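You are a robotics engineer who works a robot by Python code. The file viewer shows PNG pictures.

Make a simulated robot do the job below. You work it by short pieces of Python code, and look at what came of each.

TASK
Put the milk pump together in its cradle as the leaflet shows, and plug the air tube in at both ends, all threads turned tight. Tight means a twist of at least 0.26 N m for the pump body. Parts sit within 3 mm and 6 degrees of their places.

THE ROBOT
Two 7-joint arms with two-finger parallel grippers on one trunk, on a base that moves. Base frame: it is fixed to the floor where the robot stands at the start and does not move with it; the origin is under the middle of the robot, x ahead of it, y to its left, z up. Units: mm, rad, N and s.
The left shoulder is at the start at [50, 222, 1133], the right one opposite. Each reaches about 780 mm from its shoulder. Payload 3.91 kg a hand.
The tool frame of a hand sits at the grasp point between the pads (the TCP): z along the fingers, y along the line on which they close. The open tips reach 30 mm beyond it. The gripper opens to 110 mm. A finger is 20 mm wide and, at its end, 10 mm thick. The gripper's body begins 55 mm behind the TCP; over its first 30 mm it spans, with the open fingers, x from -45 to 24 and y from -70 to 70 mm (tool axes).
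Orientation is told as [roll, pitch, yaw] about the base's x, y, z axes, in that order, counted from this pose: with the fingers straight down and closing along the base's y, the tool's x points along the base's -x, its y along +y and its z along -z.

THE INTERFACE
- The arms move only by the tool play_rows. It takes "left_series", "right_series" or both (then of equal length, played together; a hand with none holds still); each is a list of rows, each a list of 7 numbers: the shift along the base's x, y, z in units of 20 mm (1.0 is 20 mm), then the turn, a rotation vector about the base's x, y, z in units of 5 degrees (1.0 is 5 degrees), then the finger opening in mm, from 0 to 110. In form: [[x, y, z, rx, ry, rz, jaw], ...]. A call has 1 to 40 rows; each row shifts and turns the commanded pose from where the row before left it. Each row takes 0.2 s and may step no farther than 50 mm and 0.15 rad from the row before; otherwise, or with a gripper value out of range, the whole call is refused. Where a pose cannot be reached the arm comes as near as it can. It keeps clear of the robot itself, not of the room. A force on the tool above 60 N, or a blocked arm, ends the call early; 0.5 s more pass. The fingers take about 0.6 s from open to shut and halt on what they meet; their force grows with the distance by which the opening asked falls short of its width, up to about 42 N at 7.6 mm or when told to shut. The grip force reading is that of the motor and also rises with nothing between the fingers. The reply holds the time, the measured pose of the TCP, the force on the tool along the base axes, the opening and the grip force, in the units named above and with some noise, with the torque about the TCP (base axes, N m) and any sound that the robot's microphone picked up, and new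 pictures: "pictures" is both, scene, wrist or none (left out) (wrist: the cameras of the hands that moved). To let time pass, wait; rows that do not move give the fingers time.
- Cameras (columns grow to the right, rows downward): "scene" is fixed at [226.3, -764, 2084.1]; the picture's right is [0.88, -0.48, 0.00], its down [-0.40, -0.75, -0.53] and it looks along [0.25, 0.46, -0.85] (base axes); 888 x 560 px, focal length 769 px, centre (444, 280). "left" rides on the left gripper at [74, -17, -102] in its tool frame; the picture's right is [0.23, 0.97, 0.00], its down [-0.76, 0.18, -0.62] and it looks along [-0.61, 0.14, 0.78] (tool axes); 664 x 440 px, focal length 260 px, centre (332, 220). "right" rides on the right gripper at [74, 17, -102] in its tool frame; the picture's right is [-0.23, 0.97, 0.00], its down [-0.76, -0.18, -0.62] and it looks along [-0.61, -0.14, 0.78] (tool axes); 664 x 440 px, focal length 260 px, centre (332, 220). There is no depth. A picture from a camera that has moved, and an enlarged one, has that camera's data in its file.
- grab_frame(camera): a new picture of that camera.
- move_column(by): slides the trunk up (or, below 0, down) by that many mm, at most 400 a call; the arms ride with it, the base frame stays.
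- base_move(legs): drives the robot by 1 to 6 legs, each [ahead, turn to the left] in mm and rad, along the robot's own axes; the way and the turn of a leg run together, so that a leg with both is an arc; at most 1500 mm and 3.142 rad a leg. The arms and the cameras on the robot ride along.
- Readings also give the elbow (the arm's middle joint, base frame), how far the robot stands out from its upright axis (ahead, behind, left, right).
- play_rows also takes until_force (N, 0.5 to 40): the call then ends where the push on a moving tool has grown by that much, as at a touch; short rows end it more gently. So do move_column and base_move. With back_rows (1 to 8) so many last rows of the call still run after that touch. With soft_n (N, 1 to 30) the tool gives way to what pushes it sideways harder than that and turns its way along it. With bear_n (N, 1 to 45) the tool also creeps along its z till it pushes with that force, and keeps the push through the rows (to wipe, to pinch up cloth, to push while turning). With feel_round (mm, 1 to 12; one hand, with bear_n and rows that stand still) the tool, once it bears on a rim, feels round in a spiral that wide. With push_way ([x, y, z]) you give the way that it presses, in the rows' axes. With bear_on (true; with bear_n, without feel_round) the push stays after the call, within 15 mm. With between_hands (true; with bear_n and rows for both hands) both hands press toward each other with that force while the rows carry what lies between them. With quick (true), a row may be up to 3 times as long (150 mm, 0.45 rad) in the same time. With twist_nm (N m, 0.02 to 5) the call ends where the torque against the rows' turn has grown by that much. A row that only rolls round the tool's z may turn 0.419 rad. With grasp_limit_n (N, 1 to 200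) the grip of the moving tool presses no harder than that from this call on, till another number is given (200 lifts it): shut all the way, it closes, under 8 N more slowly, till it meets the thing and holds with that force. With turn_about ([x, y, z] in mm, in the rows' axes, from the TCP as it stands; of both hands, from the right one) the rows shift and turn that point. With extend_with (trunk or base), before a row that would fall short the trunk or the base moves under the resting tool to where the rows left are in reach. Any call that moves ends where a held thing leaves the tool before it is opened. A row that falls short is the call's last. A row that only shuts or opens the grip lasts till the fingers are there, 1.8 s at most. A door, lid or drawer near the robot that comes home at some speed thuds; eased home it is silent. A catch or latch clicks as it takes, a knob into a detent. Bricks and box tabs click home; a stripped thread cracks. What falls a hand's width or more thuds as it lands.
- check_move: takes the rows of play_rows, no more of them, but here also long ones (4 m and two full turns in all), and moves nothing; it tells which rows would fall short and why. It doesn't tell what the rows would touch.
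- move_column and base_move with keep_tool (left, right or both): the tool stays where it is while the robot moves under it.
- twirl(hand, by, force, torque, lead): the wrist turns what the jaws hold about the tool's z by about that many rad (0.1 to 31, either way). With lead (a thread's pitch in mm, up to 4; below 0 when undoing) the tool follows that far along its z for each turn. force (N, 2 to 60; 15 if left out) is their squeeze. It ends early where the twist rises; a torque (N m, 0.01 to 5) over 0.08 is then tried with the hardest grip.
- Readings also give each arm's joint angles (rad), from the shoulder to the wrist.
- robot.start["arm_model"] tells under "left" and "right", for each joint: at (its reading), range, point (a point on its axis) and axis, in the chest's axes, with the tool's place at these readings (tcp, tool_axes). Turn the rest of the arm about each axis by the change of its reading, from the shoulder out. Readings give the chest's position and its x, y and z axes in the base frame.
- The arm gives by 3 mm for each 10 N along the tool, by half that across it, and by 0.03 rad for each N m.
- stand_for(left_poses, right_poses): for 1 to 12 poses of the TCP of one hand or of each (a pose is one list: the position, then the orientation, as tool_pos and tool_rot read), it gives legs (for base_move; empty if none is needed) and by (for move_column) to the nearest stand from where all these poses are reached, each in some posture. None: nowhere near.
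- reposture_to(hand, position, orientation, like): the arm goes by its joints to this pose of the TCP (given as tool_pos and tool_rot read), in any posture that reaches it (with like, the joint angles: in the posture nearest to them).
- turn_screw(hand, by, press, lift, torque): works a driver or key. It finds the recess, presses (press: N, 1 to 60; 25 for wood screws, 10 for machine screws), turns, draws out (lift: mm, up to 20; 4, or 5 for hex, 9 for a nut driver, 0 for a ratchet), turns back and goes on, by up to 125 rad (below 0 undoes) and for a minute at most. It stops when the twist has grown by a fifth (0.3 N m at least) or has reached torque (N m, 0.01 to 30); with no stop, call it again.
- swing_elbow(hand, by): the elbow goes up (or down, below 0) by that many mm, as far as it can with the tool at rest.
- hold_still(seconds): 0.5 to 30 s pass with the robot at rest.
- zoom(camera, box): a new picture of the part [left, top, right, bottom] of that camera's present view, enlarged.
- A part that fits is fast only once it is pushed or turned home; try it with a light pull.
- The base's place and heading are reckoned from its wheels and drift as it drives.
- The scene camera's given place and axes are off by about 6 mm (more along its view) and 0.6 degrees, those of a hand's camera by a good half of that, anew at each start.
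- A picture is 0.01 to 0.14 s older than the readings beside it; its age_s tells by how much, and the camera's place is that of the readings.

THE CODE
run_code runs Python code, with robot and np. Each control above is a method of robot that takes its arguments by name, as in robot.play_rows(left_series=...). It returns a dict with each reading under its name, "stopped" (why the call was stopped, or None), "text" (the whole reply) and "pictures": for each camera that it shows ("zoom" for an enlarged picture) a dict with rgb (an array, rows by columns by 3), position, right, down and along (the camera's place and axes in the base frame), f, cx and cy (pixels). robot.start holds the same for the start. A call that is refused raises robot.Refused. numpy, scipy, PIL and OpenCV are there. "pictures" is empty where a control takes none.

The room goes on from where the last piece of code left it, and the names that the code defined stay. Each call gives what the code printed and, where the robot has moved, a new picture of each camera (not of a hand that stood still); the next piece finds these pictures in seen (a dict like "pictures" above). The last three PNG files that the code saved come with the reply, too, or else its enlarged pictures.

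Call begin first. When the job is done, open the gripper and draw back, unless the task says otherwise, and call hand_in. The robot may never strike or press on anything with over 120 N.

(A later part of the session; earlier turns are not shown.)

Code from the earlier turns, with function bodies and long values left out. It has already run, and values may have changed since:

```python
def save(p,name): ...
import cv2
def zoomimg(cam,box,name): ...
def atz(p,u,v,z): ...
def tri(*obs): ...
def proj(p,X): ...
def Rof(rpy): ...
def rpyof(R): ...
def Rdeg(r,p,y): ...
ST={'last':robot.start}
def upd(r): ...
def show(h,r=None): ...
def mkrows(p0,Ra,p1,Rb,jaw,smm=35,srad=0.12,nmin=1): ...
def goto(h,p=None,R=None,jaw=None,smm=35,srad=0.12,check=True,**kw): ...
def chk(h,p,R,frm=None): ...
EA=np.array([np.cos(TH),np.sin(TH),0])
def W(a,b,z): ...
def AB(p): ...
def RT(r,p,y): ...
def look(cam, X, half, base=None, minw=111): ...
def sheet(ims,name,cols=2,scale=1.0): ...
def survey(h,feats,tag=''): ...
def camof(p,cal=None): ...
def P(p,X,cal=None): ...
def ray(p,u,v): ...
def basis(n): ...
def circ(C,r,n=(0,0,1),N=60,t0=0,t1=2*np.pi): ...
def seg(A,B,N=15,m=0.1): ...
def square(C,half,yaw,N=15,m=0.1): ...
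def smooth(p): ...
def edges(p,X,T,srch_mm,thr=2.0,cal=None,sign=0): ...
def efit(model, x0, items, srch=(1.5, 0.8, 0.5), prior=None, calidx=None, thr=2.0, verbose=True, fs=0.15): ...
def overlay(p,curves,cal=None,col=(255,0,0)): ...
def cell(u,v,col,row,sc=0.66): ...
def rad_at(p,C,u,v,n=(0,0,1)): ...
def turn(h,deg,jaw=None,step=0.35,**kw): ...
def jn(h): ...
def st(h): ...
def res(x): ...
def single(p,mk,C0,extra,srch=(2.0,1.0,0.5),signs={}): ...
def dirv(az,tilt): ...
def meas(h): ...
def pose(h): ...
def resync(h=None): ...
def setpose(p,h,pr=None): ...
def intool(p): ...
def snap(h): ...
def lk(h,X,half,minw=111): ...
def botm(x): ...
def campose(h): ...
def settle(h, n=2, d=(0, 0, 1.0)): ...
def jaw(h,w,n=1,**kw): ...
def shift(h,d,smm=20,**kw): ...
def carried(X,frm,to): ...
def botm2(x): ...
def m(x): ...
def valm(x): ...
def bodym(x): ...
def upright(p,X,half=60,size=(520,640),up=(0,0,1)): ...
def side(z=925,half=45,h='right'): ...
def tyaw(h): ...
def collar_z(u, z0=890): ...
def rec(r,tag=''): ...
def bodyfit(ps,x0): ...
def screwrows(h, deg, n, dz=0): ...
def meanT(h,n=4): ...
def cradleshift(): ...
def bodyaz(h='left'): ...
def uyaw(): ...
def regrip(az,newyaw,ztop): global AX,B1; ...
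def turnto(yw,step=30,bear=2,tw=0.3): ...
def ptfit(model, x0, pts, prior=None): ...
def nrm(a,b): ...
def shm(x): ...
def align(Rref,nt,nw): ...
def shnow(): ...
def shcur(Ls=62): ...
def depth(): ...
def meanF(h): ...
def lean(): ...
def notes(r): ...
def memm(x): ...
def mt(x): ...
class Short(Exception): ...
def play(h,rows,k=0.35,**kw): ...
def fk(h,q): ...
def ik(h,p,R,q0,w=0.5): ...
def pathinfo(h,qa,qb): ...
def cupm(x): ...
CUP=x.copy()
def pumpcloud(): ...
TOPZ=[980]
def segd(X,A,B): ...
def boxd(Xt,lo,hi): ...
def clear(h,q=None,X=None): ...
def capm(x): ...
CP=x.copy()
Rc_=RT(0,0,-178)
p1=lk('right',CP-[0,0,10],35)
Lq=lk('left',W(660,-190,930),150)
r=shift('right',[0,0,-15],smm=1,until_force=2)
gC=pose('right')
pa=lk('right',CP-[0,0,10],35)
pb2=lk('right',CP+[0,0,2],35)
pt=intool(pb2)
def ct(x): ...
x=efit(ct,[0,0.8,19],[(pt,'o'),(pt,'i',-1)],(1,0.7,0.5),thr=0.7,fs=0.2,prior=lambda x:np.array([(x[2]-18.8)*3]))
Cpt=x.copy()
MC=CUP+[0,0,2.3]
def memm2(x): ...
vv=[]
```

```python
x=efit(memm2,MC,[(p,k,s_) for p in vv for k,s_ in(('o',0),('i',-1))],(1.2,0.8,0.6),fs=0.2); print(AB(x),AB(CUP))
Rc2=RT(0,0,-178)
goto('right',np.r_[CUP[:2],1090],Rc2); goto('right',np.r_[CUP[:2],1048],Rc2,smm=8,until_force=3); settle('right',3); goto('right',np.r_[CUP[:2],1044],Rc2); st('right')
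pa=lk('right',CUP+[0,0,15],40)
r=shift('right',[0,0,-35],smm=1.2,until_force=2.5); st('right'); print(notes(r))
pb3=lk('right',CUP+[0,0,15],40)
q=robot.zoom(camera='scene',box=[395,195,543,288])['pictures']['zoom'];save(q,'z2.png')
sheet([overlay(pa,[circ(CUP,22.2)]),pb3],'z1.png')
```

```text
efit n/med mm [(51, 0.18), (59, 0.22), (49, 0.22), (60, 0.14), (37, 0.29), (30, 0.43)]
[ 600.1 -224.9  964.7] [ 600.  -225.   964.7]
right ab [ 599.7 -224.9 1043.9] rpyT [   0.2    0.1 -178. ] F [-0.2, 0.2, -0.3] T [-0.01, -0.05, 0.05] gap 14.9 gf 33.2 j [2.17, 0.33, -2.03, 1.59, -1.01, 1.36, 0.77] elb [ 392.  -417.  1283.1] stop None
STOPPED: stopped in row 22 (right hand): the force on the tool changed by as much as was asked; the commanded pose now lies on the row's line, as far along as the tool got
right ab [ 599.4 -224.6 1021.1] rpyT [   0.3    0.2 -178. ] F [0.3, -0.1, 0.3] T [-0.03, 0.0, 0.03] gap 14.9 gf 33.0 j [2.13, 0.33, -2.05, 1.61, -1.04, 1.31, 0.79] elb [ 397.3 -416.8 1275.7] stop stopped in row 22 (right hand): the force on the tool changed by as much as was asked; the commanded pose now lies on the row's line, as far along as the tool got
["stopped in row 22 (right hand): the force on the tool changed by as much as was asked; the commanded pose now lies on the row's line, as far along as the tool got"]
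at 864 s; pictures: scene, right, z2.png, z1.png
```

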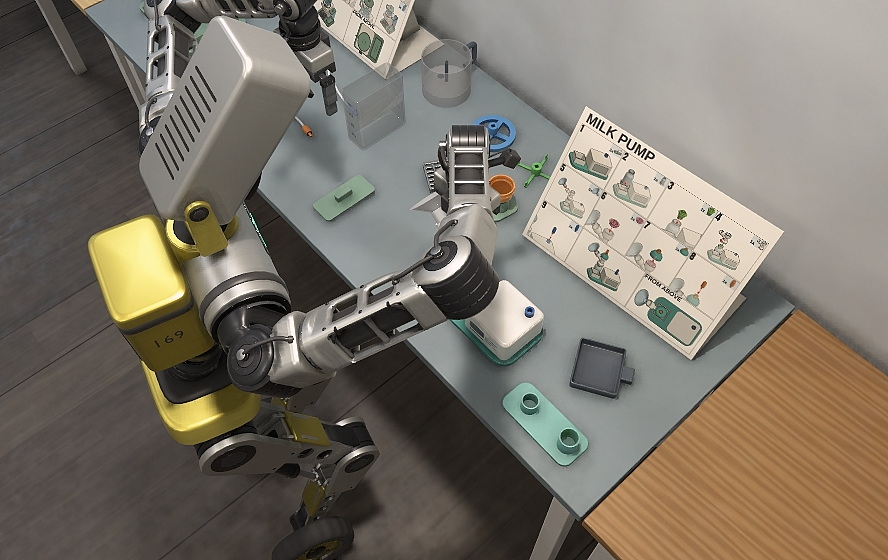

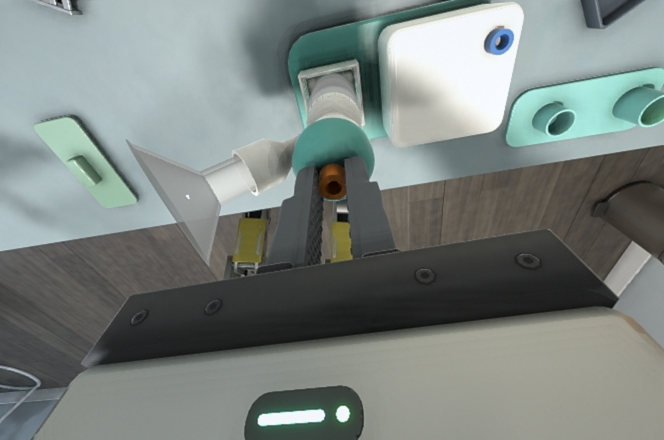

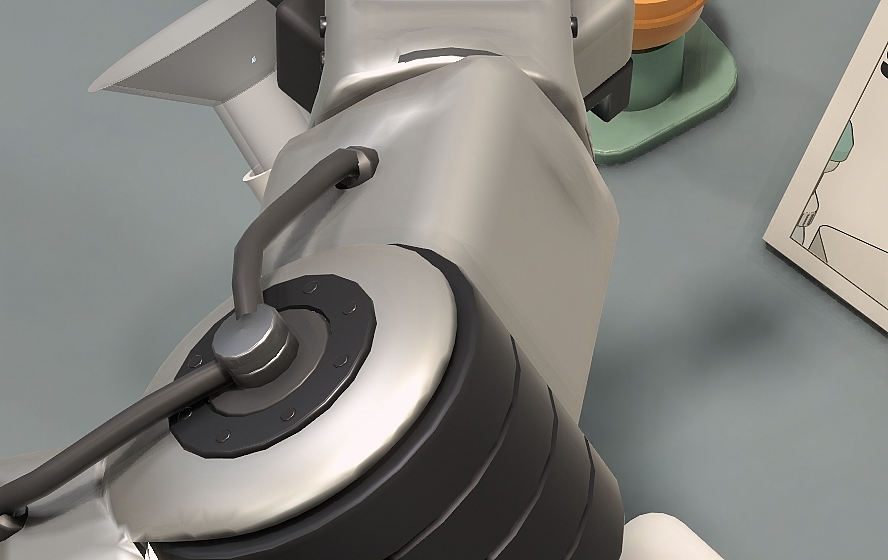

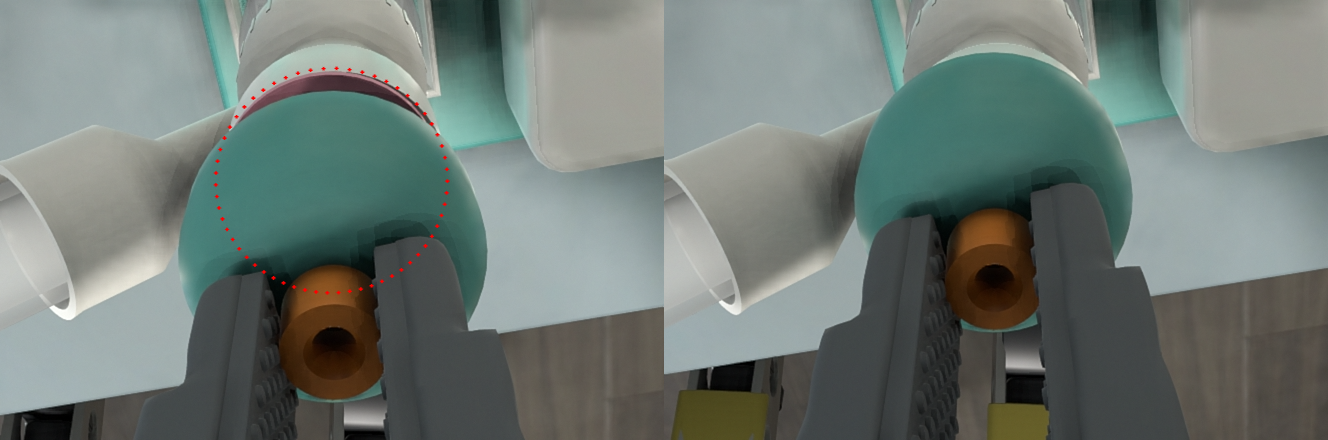

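```python
for i in range(12):
    r=shift('right',[0,0,-1.3],smm=0.7); F=meanF('right'); print(AB(meas('right')[0]),F,ST['last']['right_wrist_torque'],notes(r))
    if F[2]>14: break
pb3=lk('right',CUP+[0,0,15],40); save(pb3,'z1.png')
```

```text
[ 598.9 -222.9 1019.5] [ 0.3 -0.2 -0.1] [0.02, 0.05, -0.03] []
[ 600.5 -223.6 1018.4] [-0.  -0.1 -0.1] [-0.01, -0.02, 0.04] []
[ 599.7 -224.1 1017.7] [ 0.1 -0.   0. ] [-0.02, 0.0, 0.0] []
[ 600.9 -223.8 1015.9] [ 0.1 -0.3  0.2] [-0.04, 0.01, -0.01] []
[ 600.  -224.  1015.2] [-0.  -0.3 -0.1] [-0.03, 0.03, -0.01] []
[ 600.1 -224.6 1012. ] [ 0.3  0.1 -0.5] [0.01, -0.02, -0.02] []
[ 600.1 -224.7 1011.6] [ 0.3 -0.2  0.9] [-0.03, -0.01, -0.02] []
[ 600.2 -223.8 1013.1] [ 0.2 -0.1  4.3] [-0.05, 0.04, -0.01] []
[ 600.2 -223.7 1013.1] [ 0.5 -0.8  6.2] [-0.06, 0.07, 0.03] []
[ 600.3 -223.6 1013.1] [-0.1 -0.9  8.2] [-0.04, 0.06, -0.02] []
[ 600.4 -223.4 1013. ] [ 0.1 -0.6 10.3] [-0.08, 0.07, 0.04] []
['heard: snap']
[ 600.2 -223.9 1013. ] [ 0.3 -1.2 12. ] [0.02, 0.03, 0.02] ['heard: snap']
at 876 s; pictures: scene, right, z1.png
```

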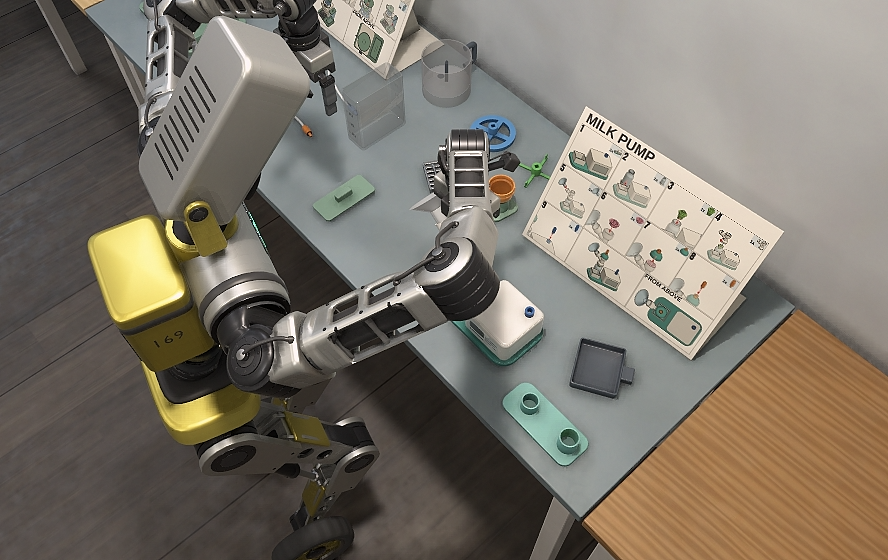

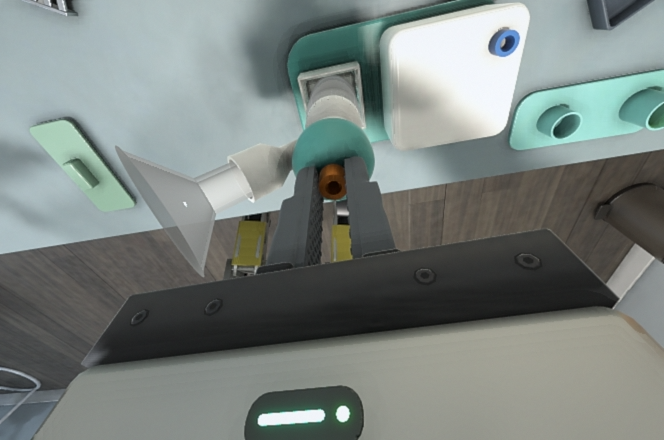

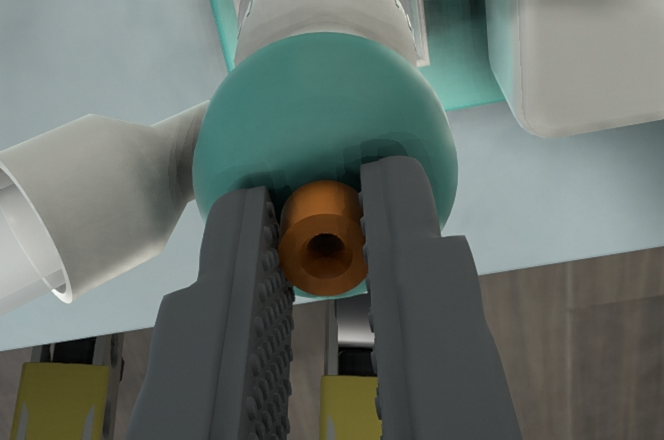

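```python
for i in range(12):
    r=shift('right',[0,0,1.2],smm=0.7); F=meanF('right'); print(AB(meas('right')[0]),F,notes(r))
    if F[2]<-0.7 or meas('right')[0][2]>1015.5: break
pa=lk('right',CUP+[0,0,5],45)
shift('right',[0,0,-1.5],smm=0.7); print(meanF('right'))
jaw('right',40,3); resync('right'); shift('right',[0,0,40],smm=8)
CP2=np.r_[CUP[:2],994.5]; vv=[]
for yw in(-178,-100,-20):
    goto('right',np.r_[CUP[:2],1062],RT(0,0,yw),jaw=60,srad=0.14); settle('right',2); vv.append(lk('right',CP2,22))
x=efit(capm,CP2,[(p,k,s_) for p in vv for k,s_ in(('o',0),('i',-1))],(1.5,1,0.7),thr=0.8,fs=0.2); print(AB(x)); CP2=x.copy(); TOPZ[0]=996
sheet([pa]+[overlay(p,capm(CP2).values()) for p in vv],'z1.png')
```

```text
[ 600.5 -223.7 1013. ] [-0.2 -1.5 10.4] []
[ 600.6 -223.7 1013.1] [-0.5 -0.9  8. ] []
[ 600.4 -224.  1013.3] [ 0.1 -0.5  6. ] []
[ 600.5 -223.9 1013.4] [-0.3 -0.5  4.2] []
[ 600.5 -223.8 1013.4] [-0.1 -0.3  2.2] []
[ 599.5 -224.2 1014. ] [ 0.   0.1 -0.8] []
[-0.5 -0.7  2.6]
efit n/med mm [(60, 0.2), (58, 0.22), (60, 0.25), (60, 0.2), (50, 0.33), (21, 0.34)]
[ 599.  -225.4  994.8]
at 896 s; pictures: scene, right, z1.png
```

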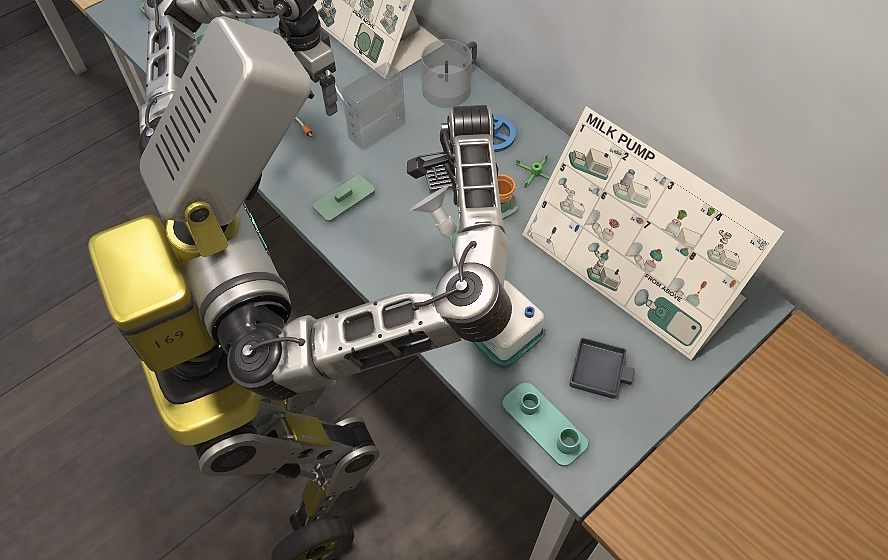

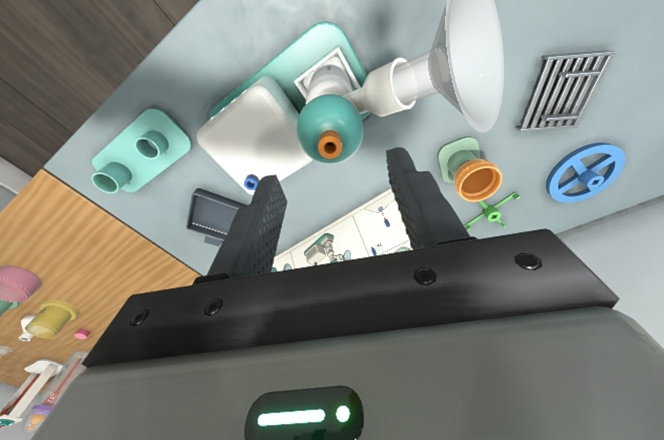

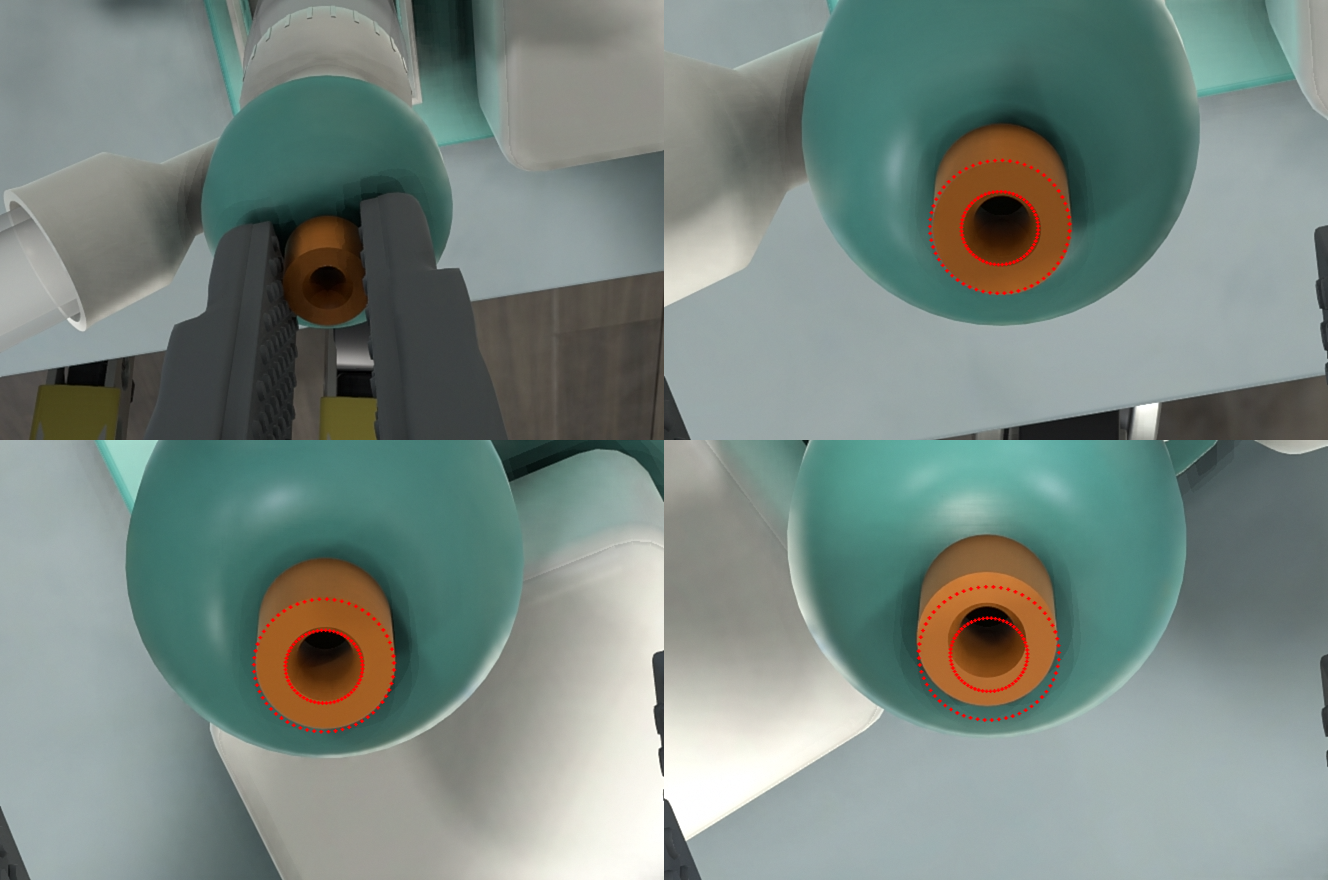

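```python
X,e=tri((vv[0],1001-664,229),(vv[1],325,664-440),(vv[2],987-664,640-440)); print(AB(X),e)
x=efit(capm,X,[(p,k,s_) for p in vv for k,s_ in(('o',0),('i',-1))],(0.8,0.6),thr=0.8,fs=0.3); print(AB(x)); CP2=x.copy()
goto('right',np.r_[CUP[:2],1100],None); goto('right',W(520,-450,1100),RT(0,0,-50)); st('right')
resync('left')
goto('left',W(600,200,1050),RT(0,0,20)); st('left')
OP=W(629.5,334,784); BP=W(751,321,784); VT=[]
for (pos,rr) in[((620,330,980),(0,0,10)),((660,340,980),(0,0,80))]:
    goto('left',W(*pos),RT(*rr),smm=20); settle('left',2); st('left'); VT.append(dict(b=snap('left'),o=lk('left',OP,30),bl=lk('left',BP,30)))
sheet([VT[0]['b'],VT[1]['b']],'z1.png'); sheet([v[k] for k in('o','bl') for v in VT],'z2.png')
```

```text
[ 598.4 -225.5  992.8] [0.3, 0.7, 0.5]
efit n/med mm [(59, 0.09), (58, 0.16), (37, 0.4), (45, 0.24), (60, 0.24), (60, 0.2)]
[ 598.1 -225.4  993.1]
right ab [ 519.7 -449.9 1099.6] rpyT [ -0.1  -0.  -50. ] F [0.3, -0.6, 0.5] T [0.0, -0.01, -0.01] gap 59.7 gf 0.1 j [2.09, 1.02, -1.73, 1.71, -1.26, 1.82, -1.82] elb [ 261.2 -551.7 1210.5] stop None
left ab [ 599.8  199.6 1050.2] rpyT [ 0.  -0.  20.1] F [-0.5, -0.2, 1.1] T [0.0, 0.0, 0.01] gap 100.3 gf 0.0 j [1.91, 1.39, -1.55, 2.07, -1.34, 1.86, -1.82] elb [ 426.2  414.9 1157.2] stop None
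left ab [619.6 331.  979.4] rpyT [ 0.   0.  10.1] F [0.4, -0.2, -0.1] T [-0.06, 0.02, 0.03] gap 100.3 gf 0.1 j [1.74, 1.66, -1.6, 1.87, -1.54, 1.71, -2.49] elb [ 355.6  442.3 1129. ] stop None
left ab [659.2 339.8 980.1] rpyT [ 0.  -0.1 79.7] F [0.5, -1.1, -0.3] T [0.01, 0.01, 0.01] gap 100.3 gf 0.1 j [1.66, 1.54, -1.53, 1.69, -1.55, 1.7, -1.35] elb [ 392.3  431.3 1132. ] stop None
at 907 s; pictures: scene, right, left, z1.png, z2.png
```

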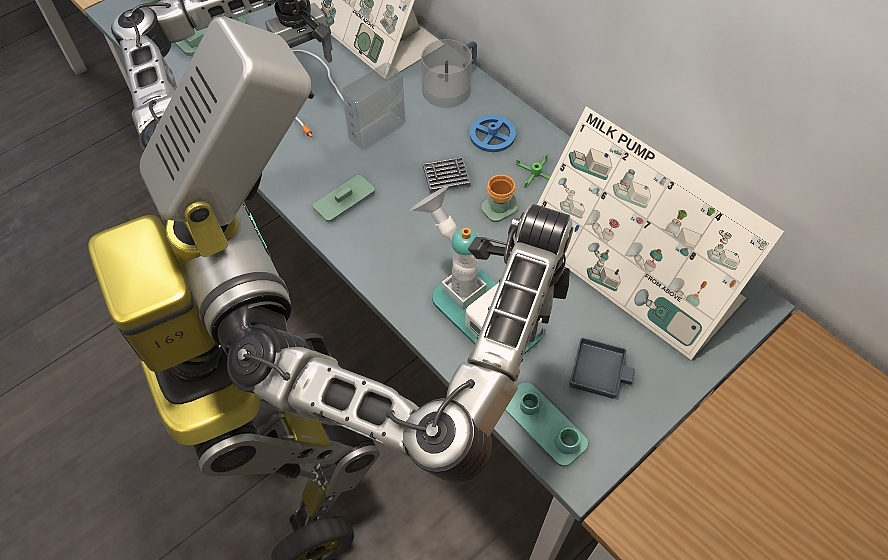

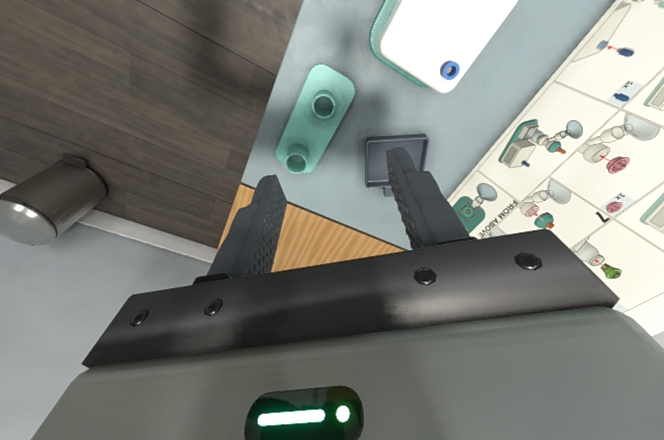

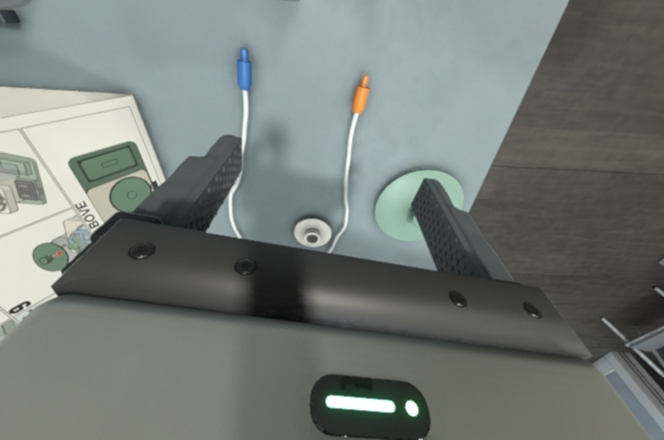

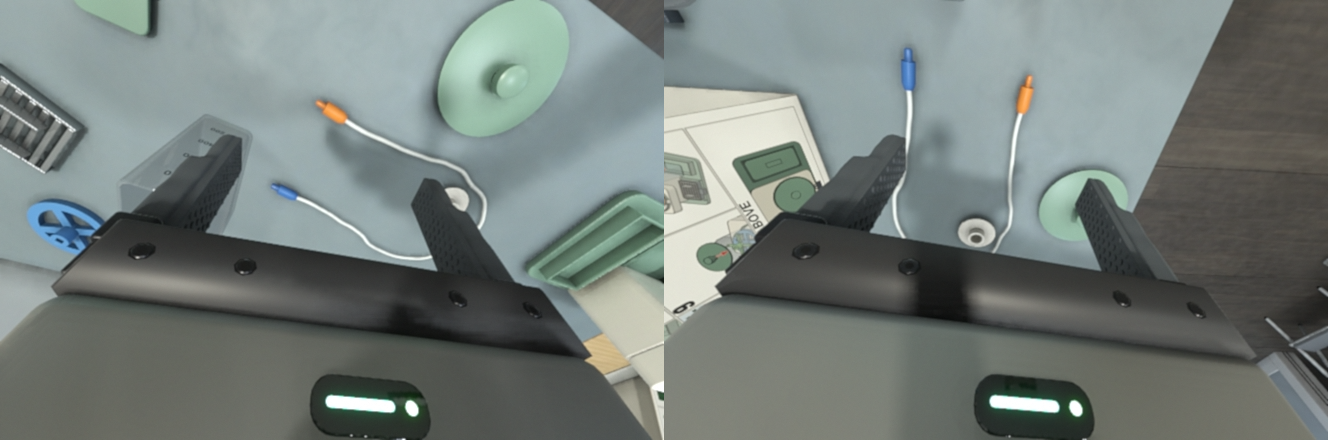

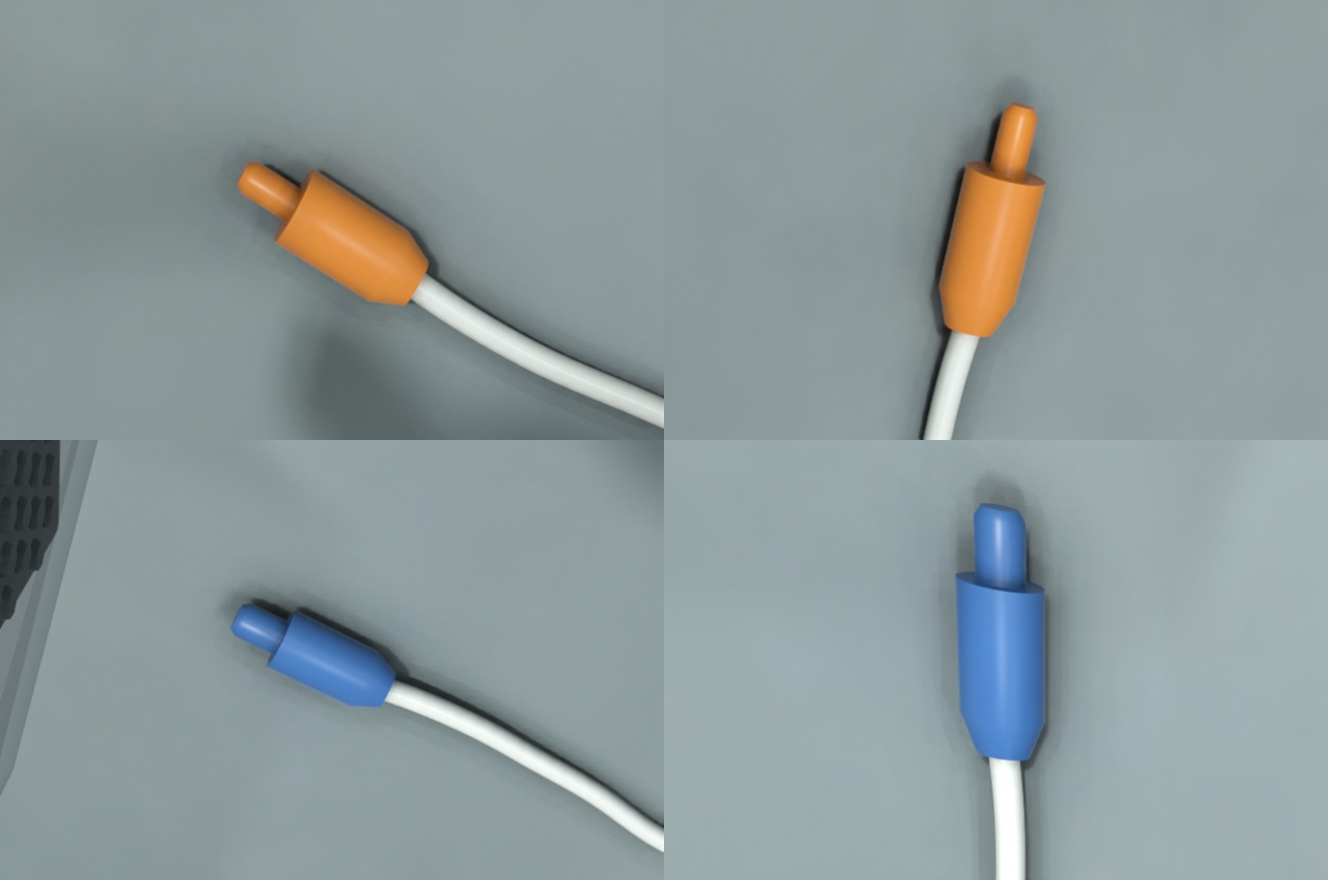

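```python
def tri2(k,a,b): return tri((VT[0][k],*a),(VT[1][k],*b))
for nm,k,a,b in [('o tip','o',(246,175),(1021-664,105)),('o shoulder','o',(295,206),(1005-664,174)),('o rear','o',(418,287),(966-664,333)),('b tip','bl',(238,616-440),(1000-664,507-440)),('b shoulder','bl',(283,640-440),(1000-664,583-440)),('b rear','bl',(388,692-440),(1005-664,757-440))]:
    X,e=tri2(k,a,b); print(nm,AB(X),e)
goto('left',W(580,200,1080),RT(0,0,40)); st('left')
r=upd(robot.base_move(legs=[[0,-0.5],[-125,0],[0,1.0],[100,0],[0,-0.5]])); resync(); print(notes(r),AB(r['chest position']),r['robot x, y, heading']); st('left'); st('right')
goto('left',W(660,450,1000),RT(0,0,70),smm=20); st('left'); settle('left',2)
T1=snap('left'); T1z=lk('left',W(690,480,780),170); save(dict(rgb=cv2.resize(T1z['rgb'],None,fx=2,fy=2)),'z1.png')
```

```text
o tip [627.6 315.9 788. ] [0.5, 0.5]
o shoulder [629.  326.1 788.4] [0.2, 0.2]
o rear [632.9 352.2 789.4] [0.2, 0.2]
b tip [745.7 298.7 788.1] [0.3, 0.3]
b shoulder [747.2 309.3 788.7] [0.4, 0.4]
b rear [749.8 334.8 790.7] [0.1, 0.1]
left ab [ 580.2  200.1 1080.4] rpyT [-0.1  0.1 40. ] F [0.0, 0.1, -0.2] T [0.0, 0.0, 0.0] gap 100.3 gf 0.0 j [1.8, 1.39, -1.3, 2.09, -1.27, 1.97, -1.42] elb [ 426.   414.1 1152.1] stop None
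[] [ 189.3   57.5 1130.1] [169.1, 101.8, -0.022]
left ab [ 584.9  308.5 1080.4] rpyT [ 0.1  0.2 40.4] F [1.1, -0.3, -0.2] T [-0.03, -0.03, 0.0] gap 100.3 gf 0.0 j [1.8, 1.38, -1.3, 2.08, -1.27, 1.98, -1.42] elb [ 432.7  523.9 1150. ] stop None
right ab [ 527.7 -338.2 1100.6] rpyT [ -0.2   0.  -49.6] F [0.9, 0.0, -0.2] T [0.0, 0.02, 0.02] gap 59.7 gf 0.0 j [2.09, 1.02, -1.73, 1.7, -1.26, 1.82, -1.82] elb [ 271.7 -443.1 1214.8] stop None
left ab [ 660.6  450.1 1000.1] rpyT [ 0.1  0.  70. ] F [-0.3, -1.1, 0.6] T [-0.02, 0.01, -0.02] gap 100.3 gf 0.0 j [1.59, 1.54, -1.39, 1.68, -1.55, 1.77, -1.53] elb [ 393.8  540.9 1132.9] stop None
at 919 s; pictures: scene, right, left, z1.png
```

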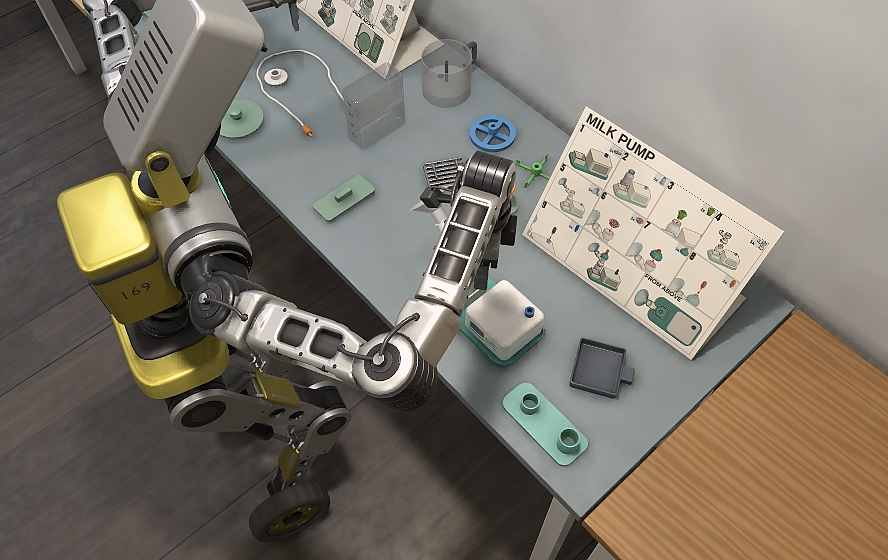

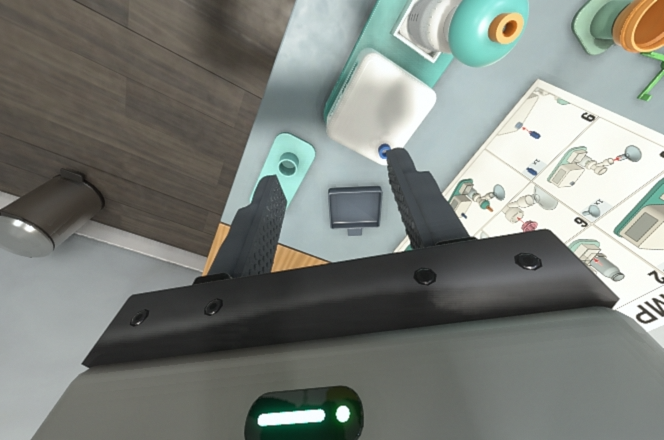

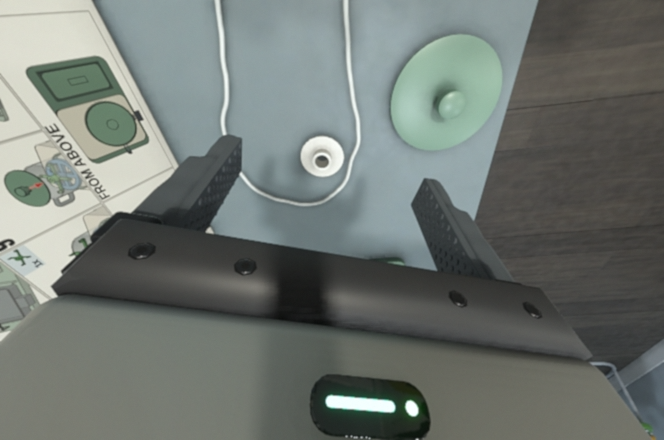

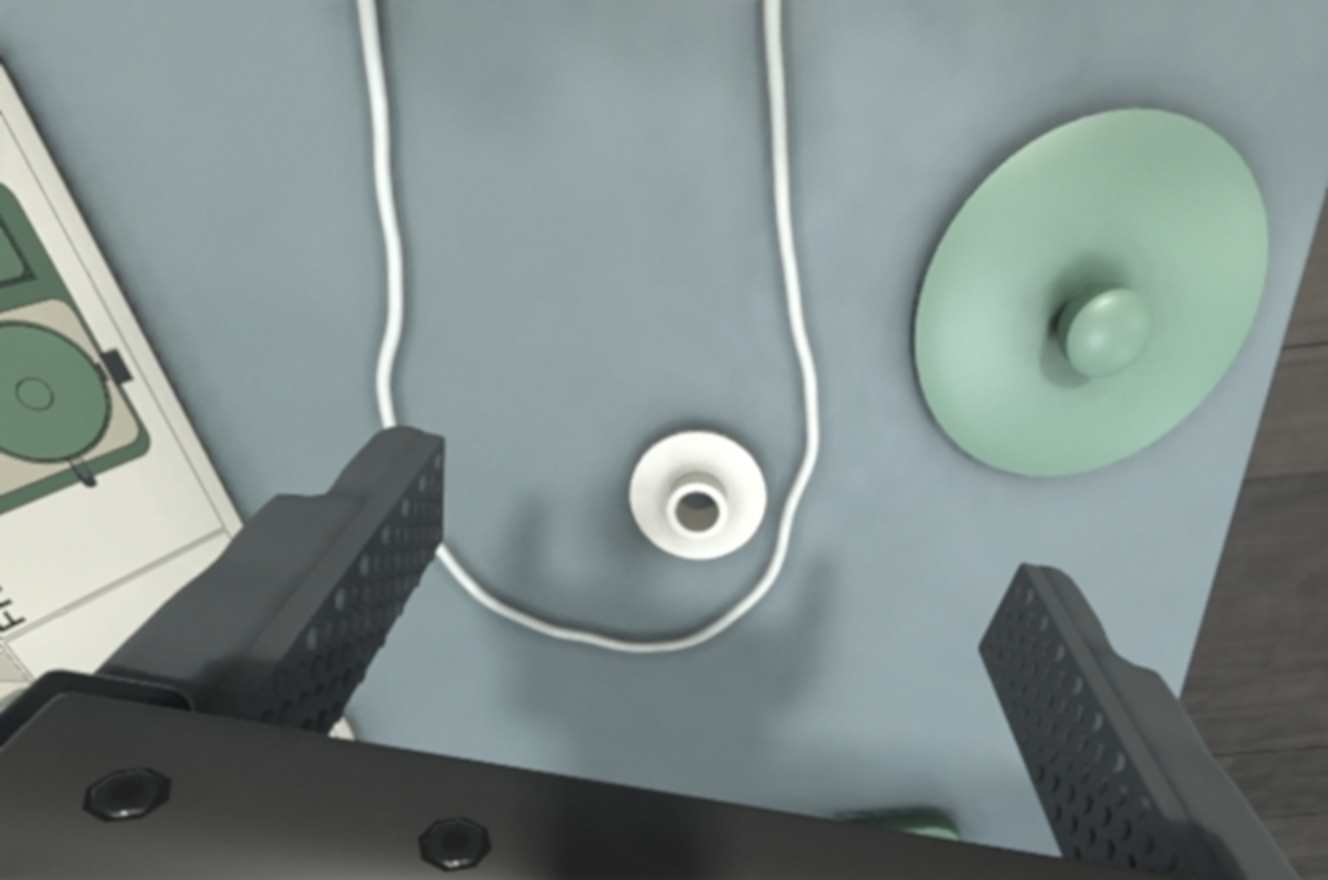

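```python
tr=[(772,0),(778,150),(790,270),(806,360),(812,430),(793,500),(778,560),(745,605),(700,637),(650,649),(600,642),(560,632),(500,608),(441,552),(390,425),(384,380),(396,300),(384,190),(378,100),(367,0)]
TP=np.array([atz(T1z,u/2,v/2,783.5) for u,v in tr]); TP=np.vstack([W(632.9,352.2,783.5),TP,W(749.8,334.8,783.5)])
sl=np.r_[0,np.cumsum(np.linalg.norm(np.diff(TP,axis=0),axis=1))]
for s_,p in zip(sl,TP): print(round(s_),AB(p)[:2])
print('disc',AB(atz(T1z,698/2,495/2,785)),'leaflet corner',AB(atz(T1z,243/2,525/2,781)),AB(atz(T1z,0,60/2,781)),'gbase',AB(atz(T1z,930/2,815/2,781)),AB(atz(T1z,345/2,722/2,781)))
q=robot.zoom(camera='scene',box=[130,0,420,183])['pictures']['zoom'];save(q,'z2.png')
```

```text
0 [632.9 352.2]
19 [638.5 370.8]
57 [639.9 408. ]
92 [638.8 443.5]
123 [635.2 474.6]
150 [634.6 501.4]
180 [644.2 529.9]
209 [652.8 557.1]
236 [669.7 578.2]
263 [692.4 593. ]
288 [716.8 596.8]
311 [739.3 589.9]
330 [756.5 582. ]
359 [780.2 565.8]
394 [797.1 535. ]
450 [798.1 478.9]
467 [793.9 462.1]
498 [779.  435.8]
532 [770.4 402.9]
556 [763.1 379.5]
580 [757.1 356.1]
603 [749.8 334.8]
disc [682.9 522.1 785. ] leaflet corner [877.4 513.3 781. ] [875.4 355.6 781. ] gbase [582.1 730.2 781. ] [879.3 623.6 781. ]
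at 919 s; pictures: z2.png
```

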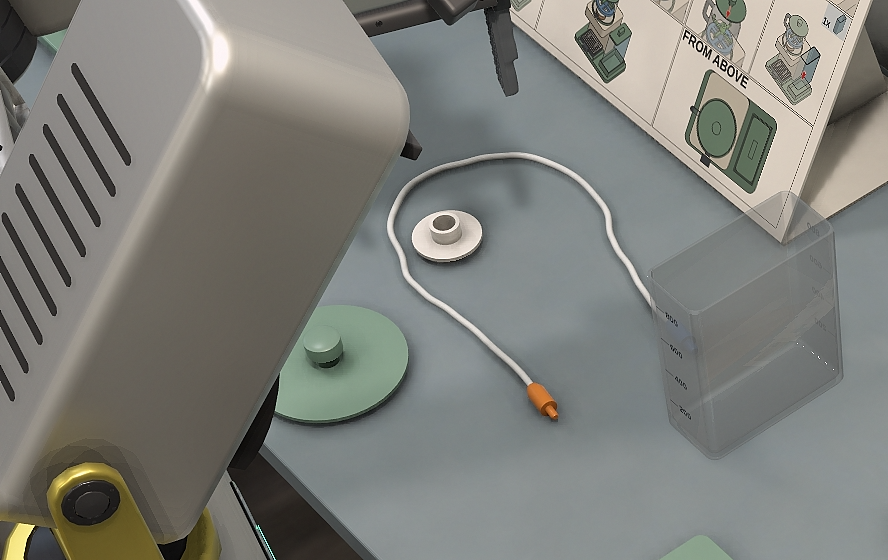

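```python
GP=W(713,596,783.5)
goto('left',W(700,540,960),RT(0,0,130),smm=20,srad=0.14); st('left')
goto('left',np.r_[GP[:2],900],RT(0,0,183),jaw=26,smm=15,srad=0.14); st('left')
goto('left',np.r_[GP[:2],835],RT(0,0,183),smm=10,until_force=3); settle('left',3); st('left')
p1=lk('left',GP,45); 
save(dict(rgb=cv2.resize(overlay(p1,[TP,seg(GP-30*EA,GP+30*EA,7,0)]),None,fx=2,fy=2)),'z1.png')
```

```text
left ab [700.  540.  960.5] rpyT [ -0.1  -0.  130.1] F [0.1, 0.7, 0.8] T [0.01, -0.03, 0.01] gap 100.3 gf 0.0 j [1.48, 1.48, -1.39, 1.28, -1.61, 1.65, -0.82] elb [ 408.9  533.1 1128.3] stop None
left ab [713.  596.3 899.9] rpyT [  -0.1    0.1 -176.9] F [0.2, 0.6, 0.5] T [0.01, 0.01, 0.0] gap 45.9 gf 0.1 j [1.34, 1.38, -1.44, 0.94, -1.55, 1.46, -0.14] elb [ 435.4  521.8 1120.4] stop None
left ab [712.4 597.4 836.3] rpyT [  -0.2    0.2 -176.8] F [0.1, 0.9, -0.1] T [0.0, -0.03, -0.03] gap 25.6 gf 0.0 j [1.18, 1.32, -1.47, 0.86, -1.46, 1.3, -0.18] elb [ 445.4  512.8 1100. ] stop None
at 927 s; pictures: scene, left, z1.png
```

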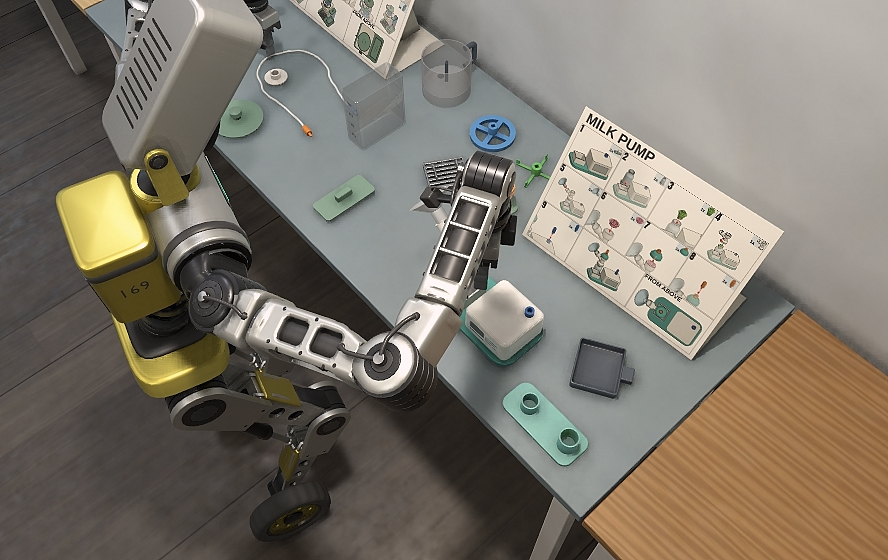

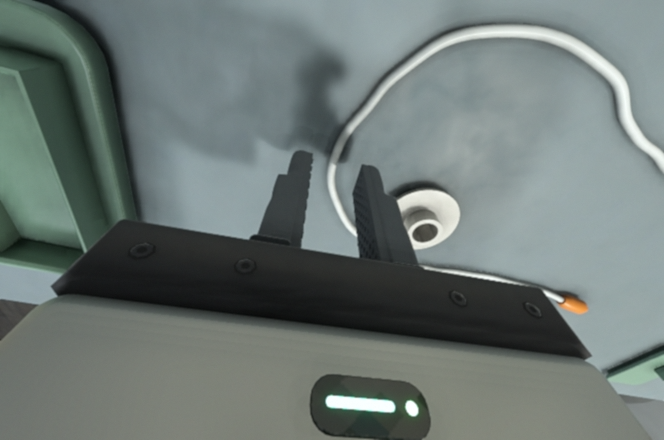

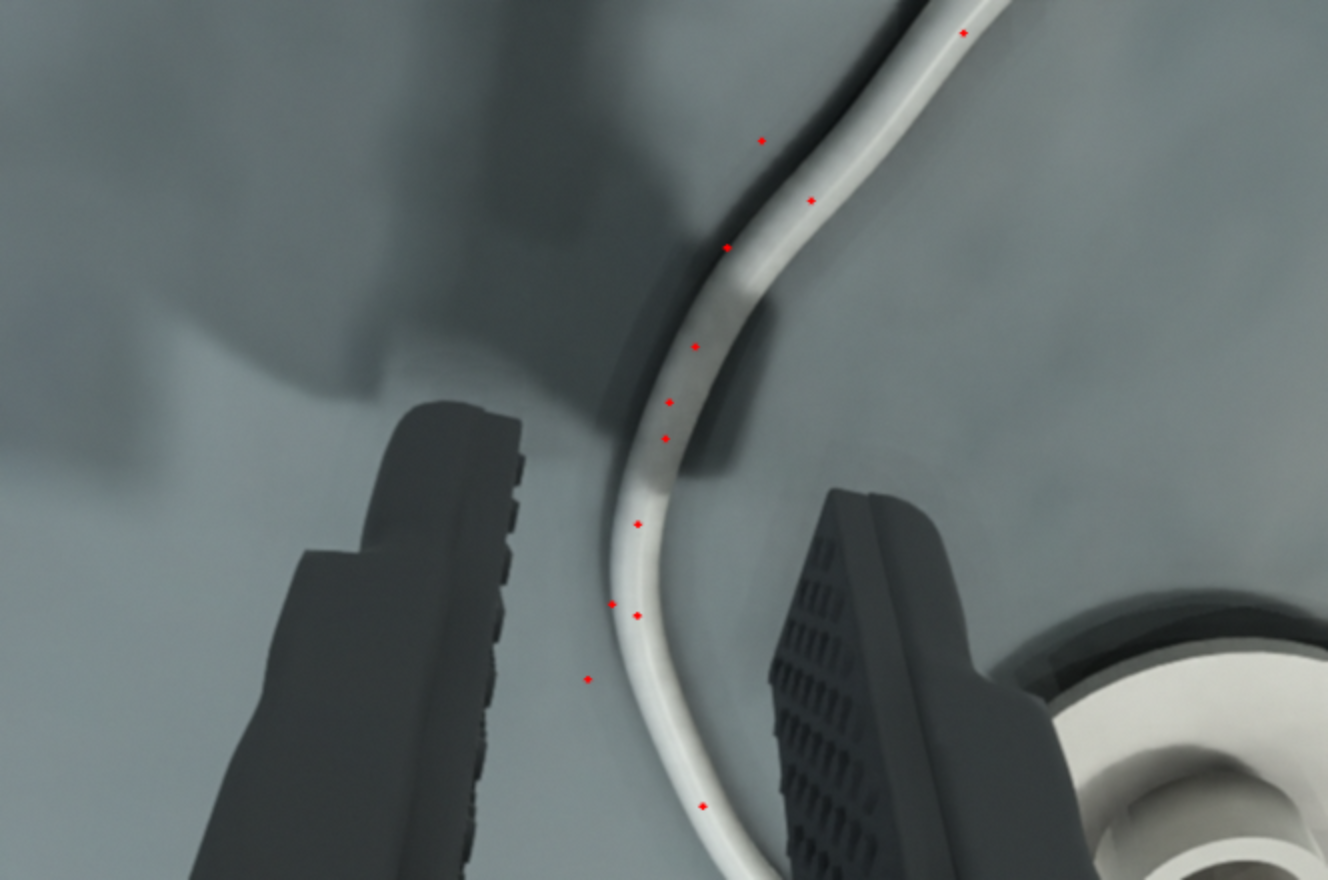

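```python
goto('left',np.r_[GP[:2],820],RT(0,0,181),jaw=18,smm=5,until_force=3)
r=shift('left',[0,0,-16],smm=1,until_force=2); st('left'); print(meanF('left'))
jaw('left',0,8,grasp_limit_n=25); st('left')
pa=lk('left',GP,30)
shift('left',[0,0,25],smm=3); st('left'); pb4=lk('left',GP+[0,0,25],30)
q=robot.zoom(camera='scene',box=[210,10,358,103])['pictures']['zoom'];save(q,'z2.png')
sheet([pa,pb4],'z1.png')
```

```text
STOPPED: stopped in row 12 (left hand): the force on the tool changed by as much as was asked; the commanded pose now lies on the row's line, as far along as the tool got
left ab [712.4 595.2 810.4] rpyT [   0.1   -0.1 -179.4] F [-0.1, -0.9, 0.7] T [-0.01, 0.0, 0.0] gap 17.7 gf 0.1 j [1.12, 1.28, -1.47, 0.8, -1.43, 1.25, -0.24] elb [ 454.5  505.  1089.3] stop stopped in row 12 (left hand): the force on the tool changed by as much as was asked; the commanded pose now lies on the row's line, as far along as the tool got
[-0.   0.1 -0.2]
left ab [712.4 595.2 810.4] rpyT [   0.1   -0.1 -179.4] F [0.1, -0.4, 0.7] T [-0.02, -0.02, -0.01] gap 4.2 gf 26.2 j [1.12, 1.28, -1.47, 0.8, -1.42, 1.25, -0.25] elb [ 455.3  507.1 1092. ] stop None
left ab [712.1 595.3 835.4] rpyT [   0.1   -0.1 -179.3] F [0.0, 0.6, -0.5] T [0.0, 0.04, 0.0] gap 4.2 gf 26.3 j [1.18, 1.32, -1.46, 0.86, -1.46, 1.31, -0.22] elb [ 447.5  511.2 1102.5] stop None
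at 937 s; pictures: scene, left, z2.png, z1.png
```

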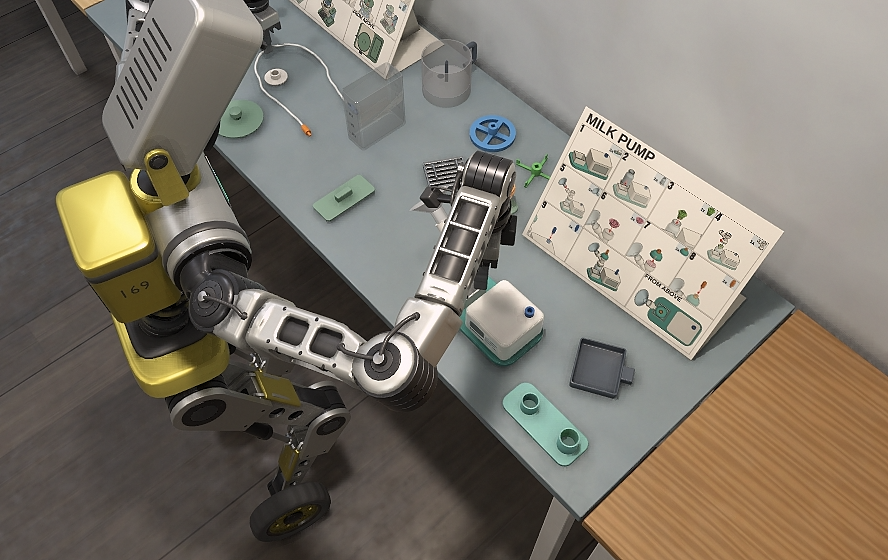

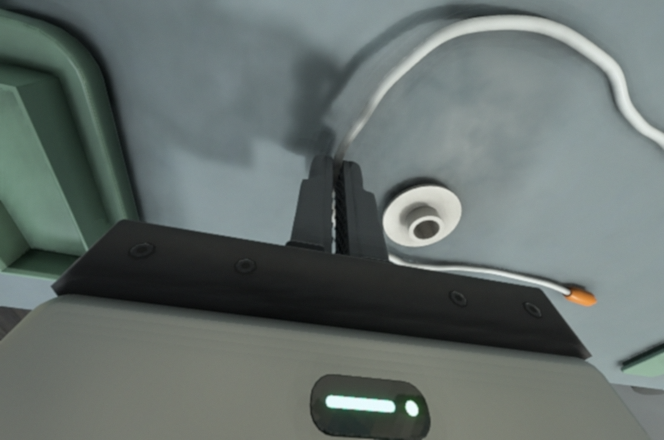

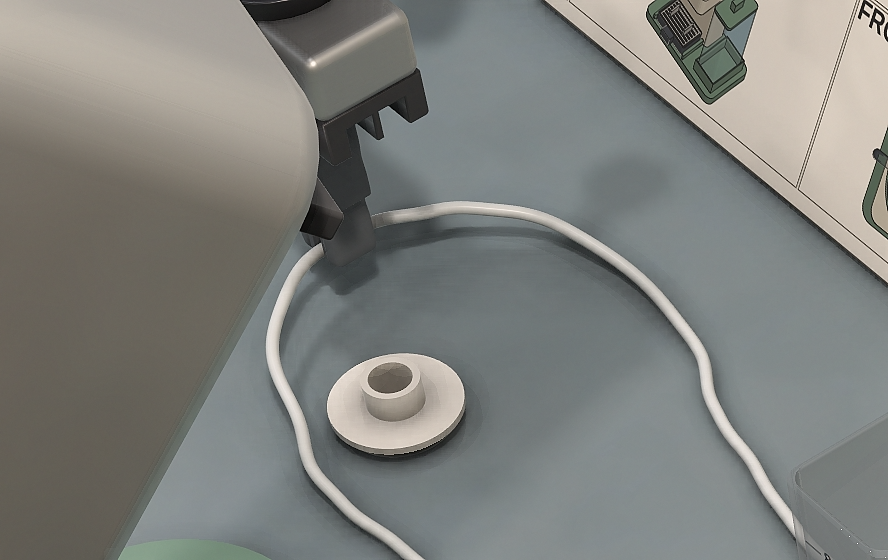

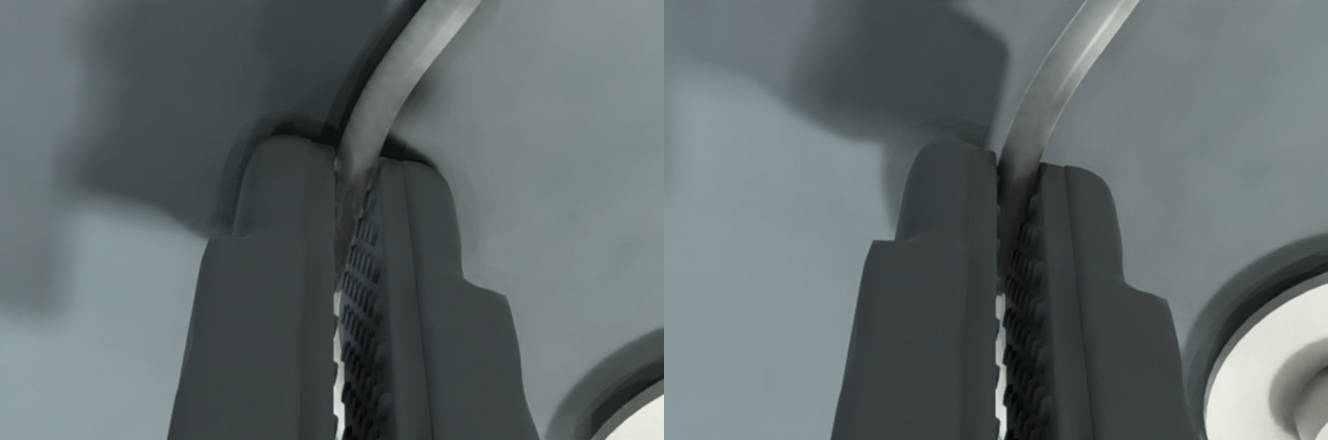

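```python
Ry=RT(0,0,181)
goto('left',W(700,580,890),Ry,smm=6); goto('left',W(695,545,950),Ry,smm=6); st('left')
qa=robot.zoom(camera='scene',box=[200,0,422,140])['pictures']['zoom']
goto('left',W(692,480,1010),Ry,smm=6); st('left')
qb_=robot.zoom(camera='scene',box=[200,0,422,140])['pictures']['zoom']
sheet([qa,qb_],'z1.png',1,0.9)
```

```text
left ab [695.2 544.8 950. ] rpyT [   0.   -0. -179.] F [-0.1, 0.1, -0.4] T [-0.04, 0.0, 0.0] gap 4.2 gf 26.2 j [1.36, 1.49, -1.32, 1.28, -1.6, 1.61, 0.06] elb [ 403.8  533.3 1129.7] stop None
left ab [ 692.   479.6 1010.5] rpyT [   0.   -0. -179.] F [-0.2, 0.2, -0.1] T [0.0, 0.0, 0.01] gap 4.2 gf 26.0 j [1.46, 1.46, -1.22, 1.47, -1.61, 1.81, 0.28] elb [ 417.8  532.6 1134. ] stop None
at 946 s; pictures: scene, left, z1.png
```

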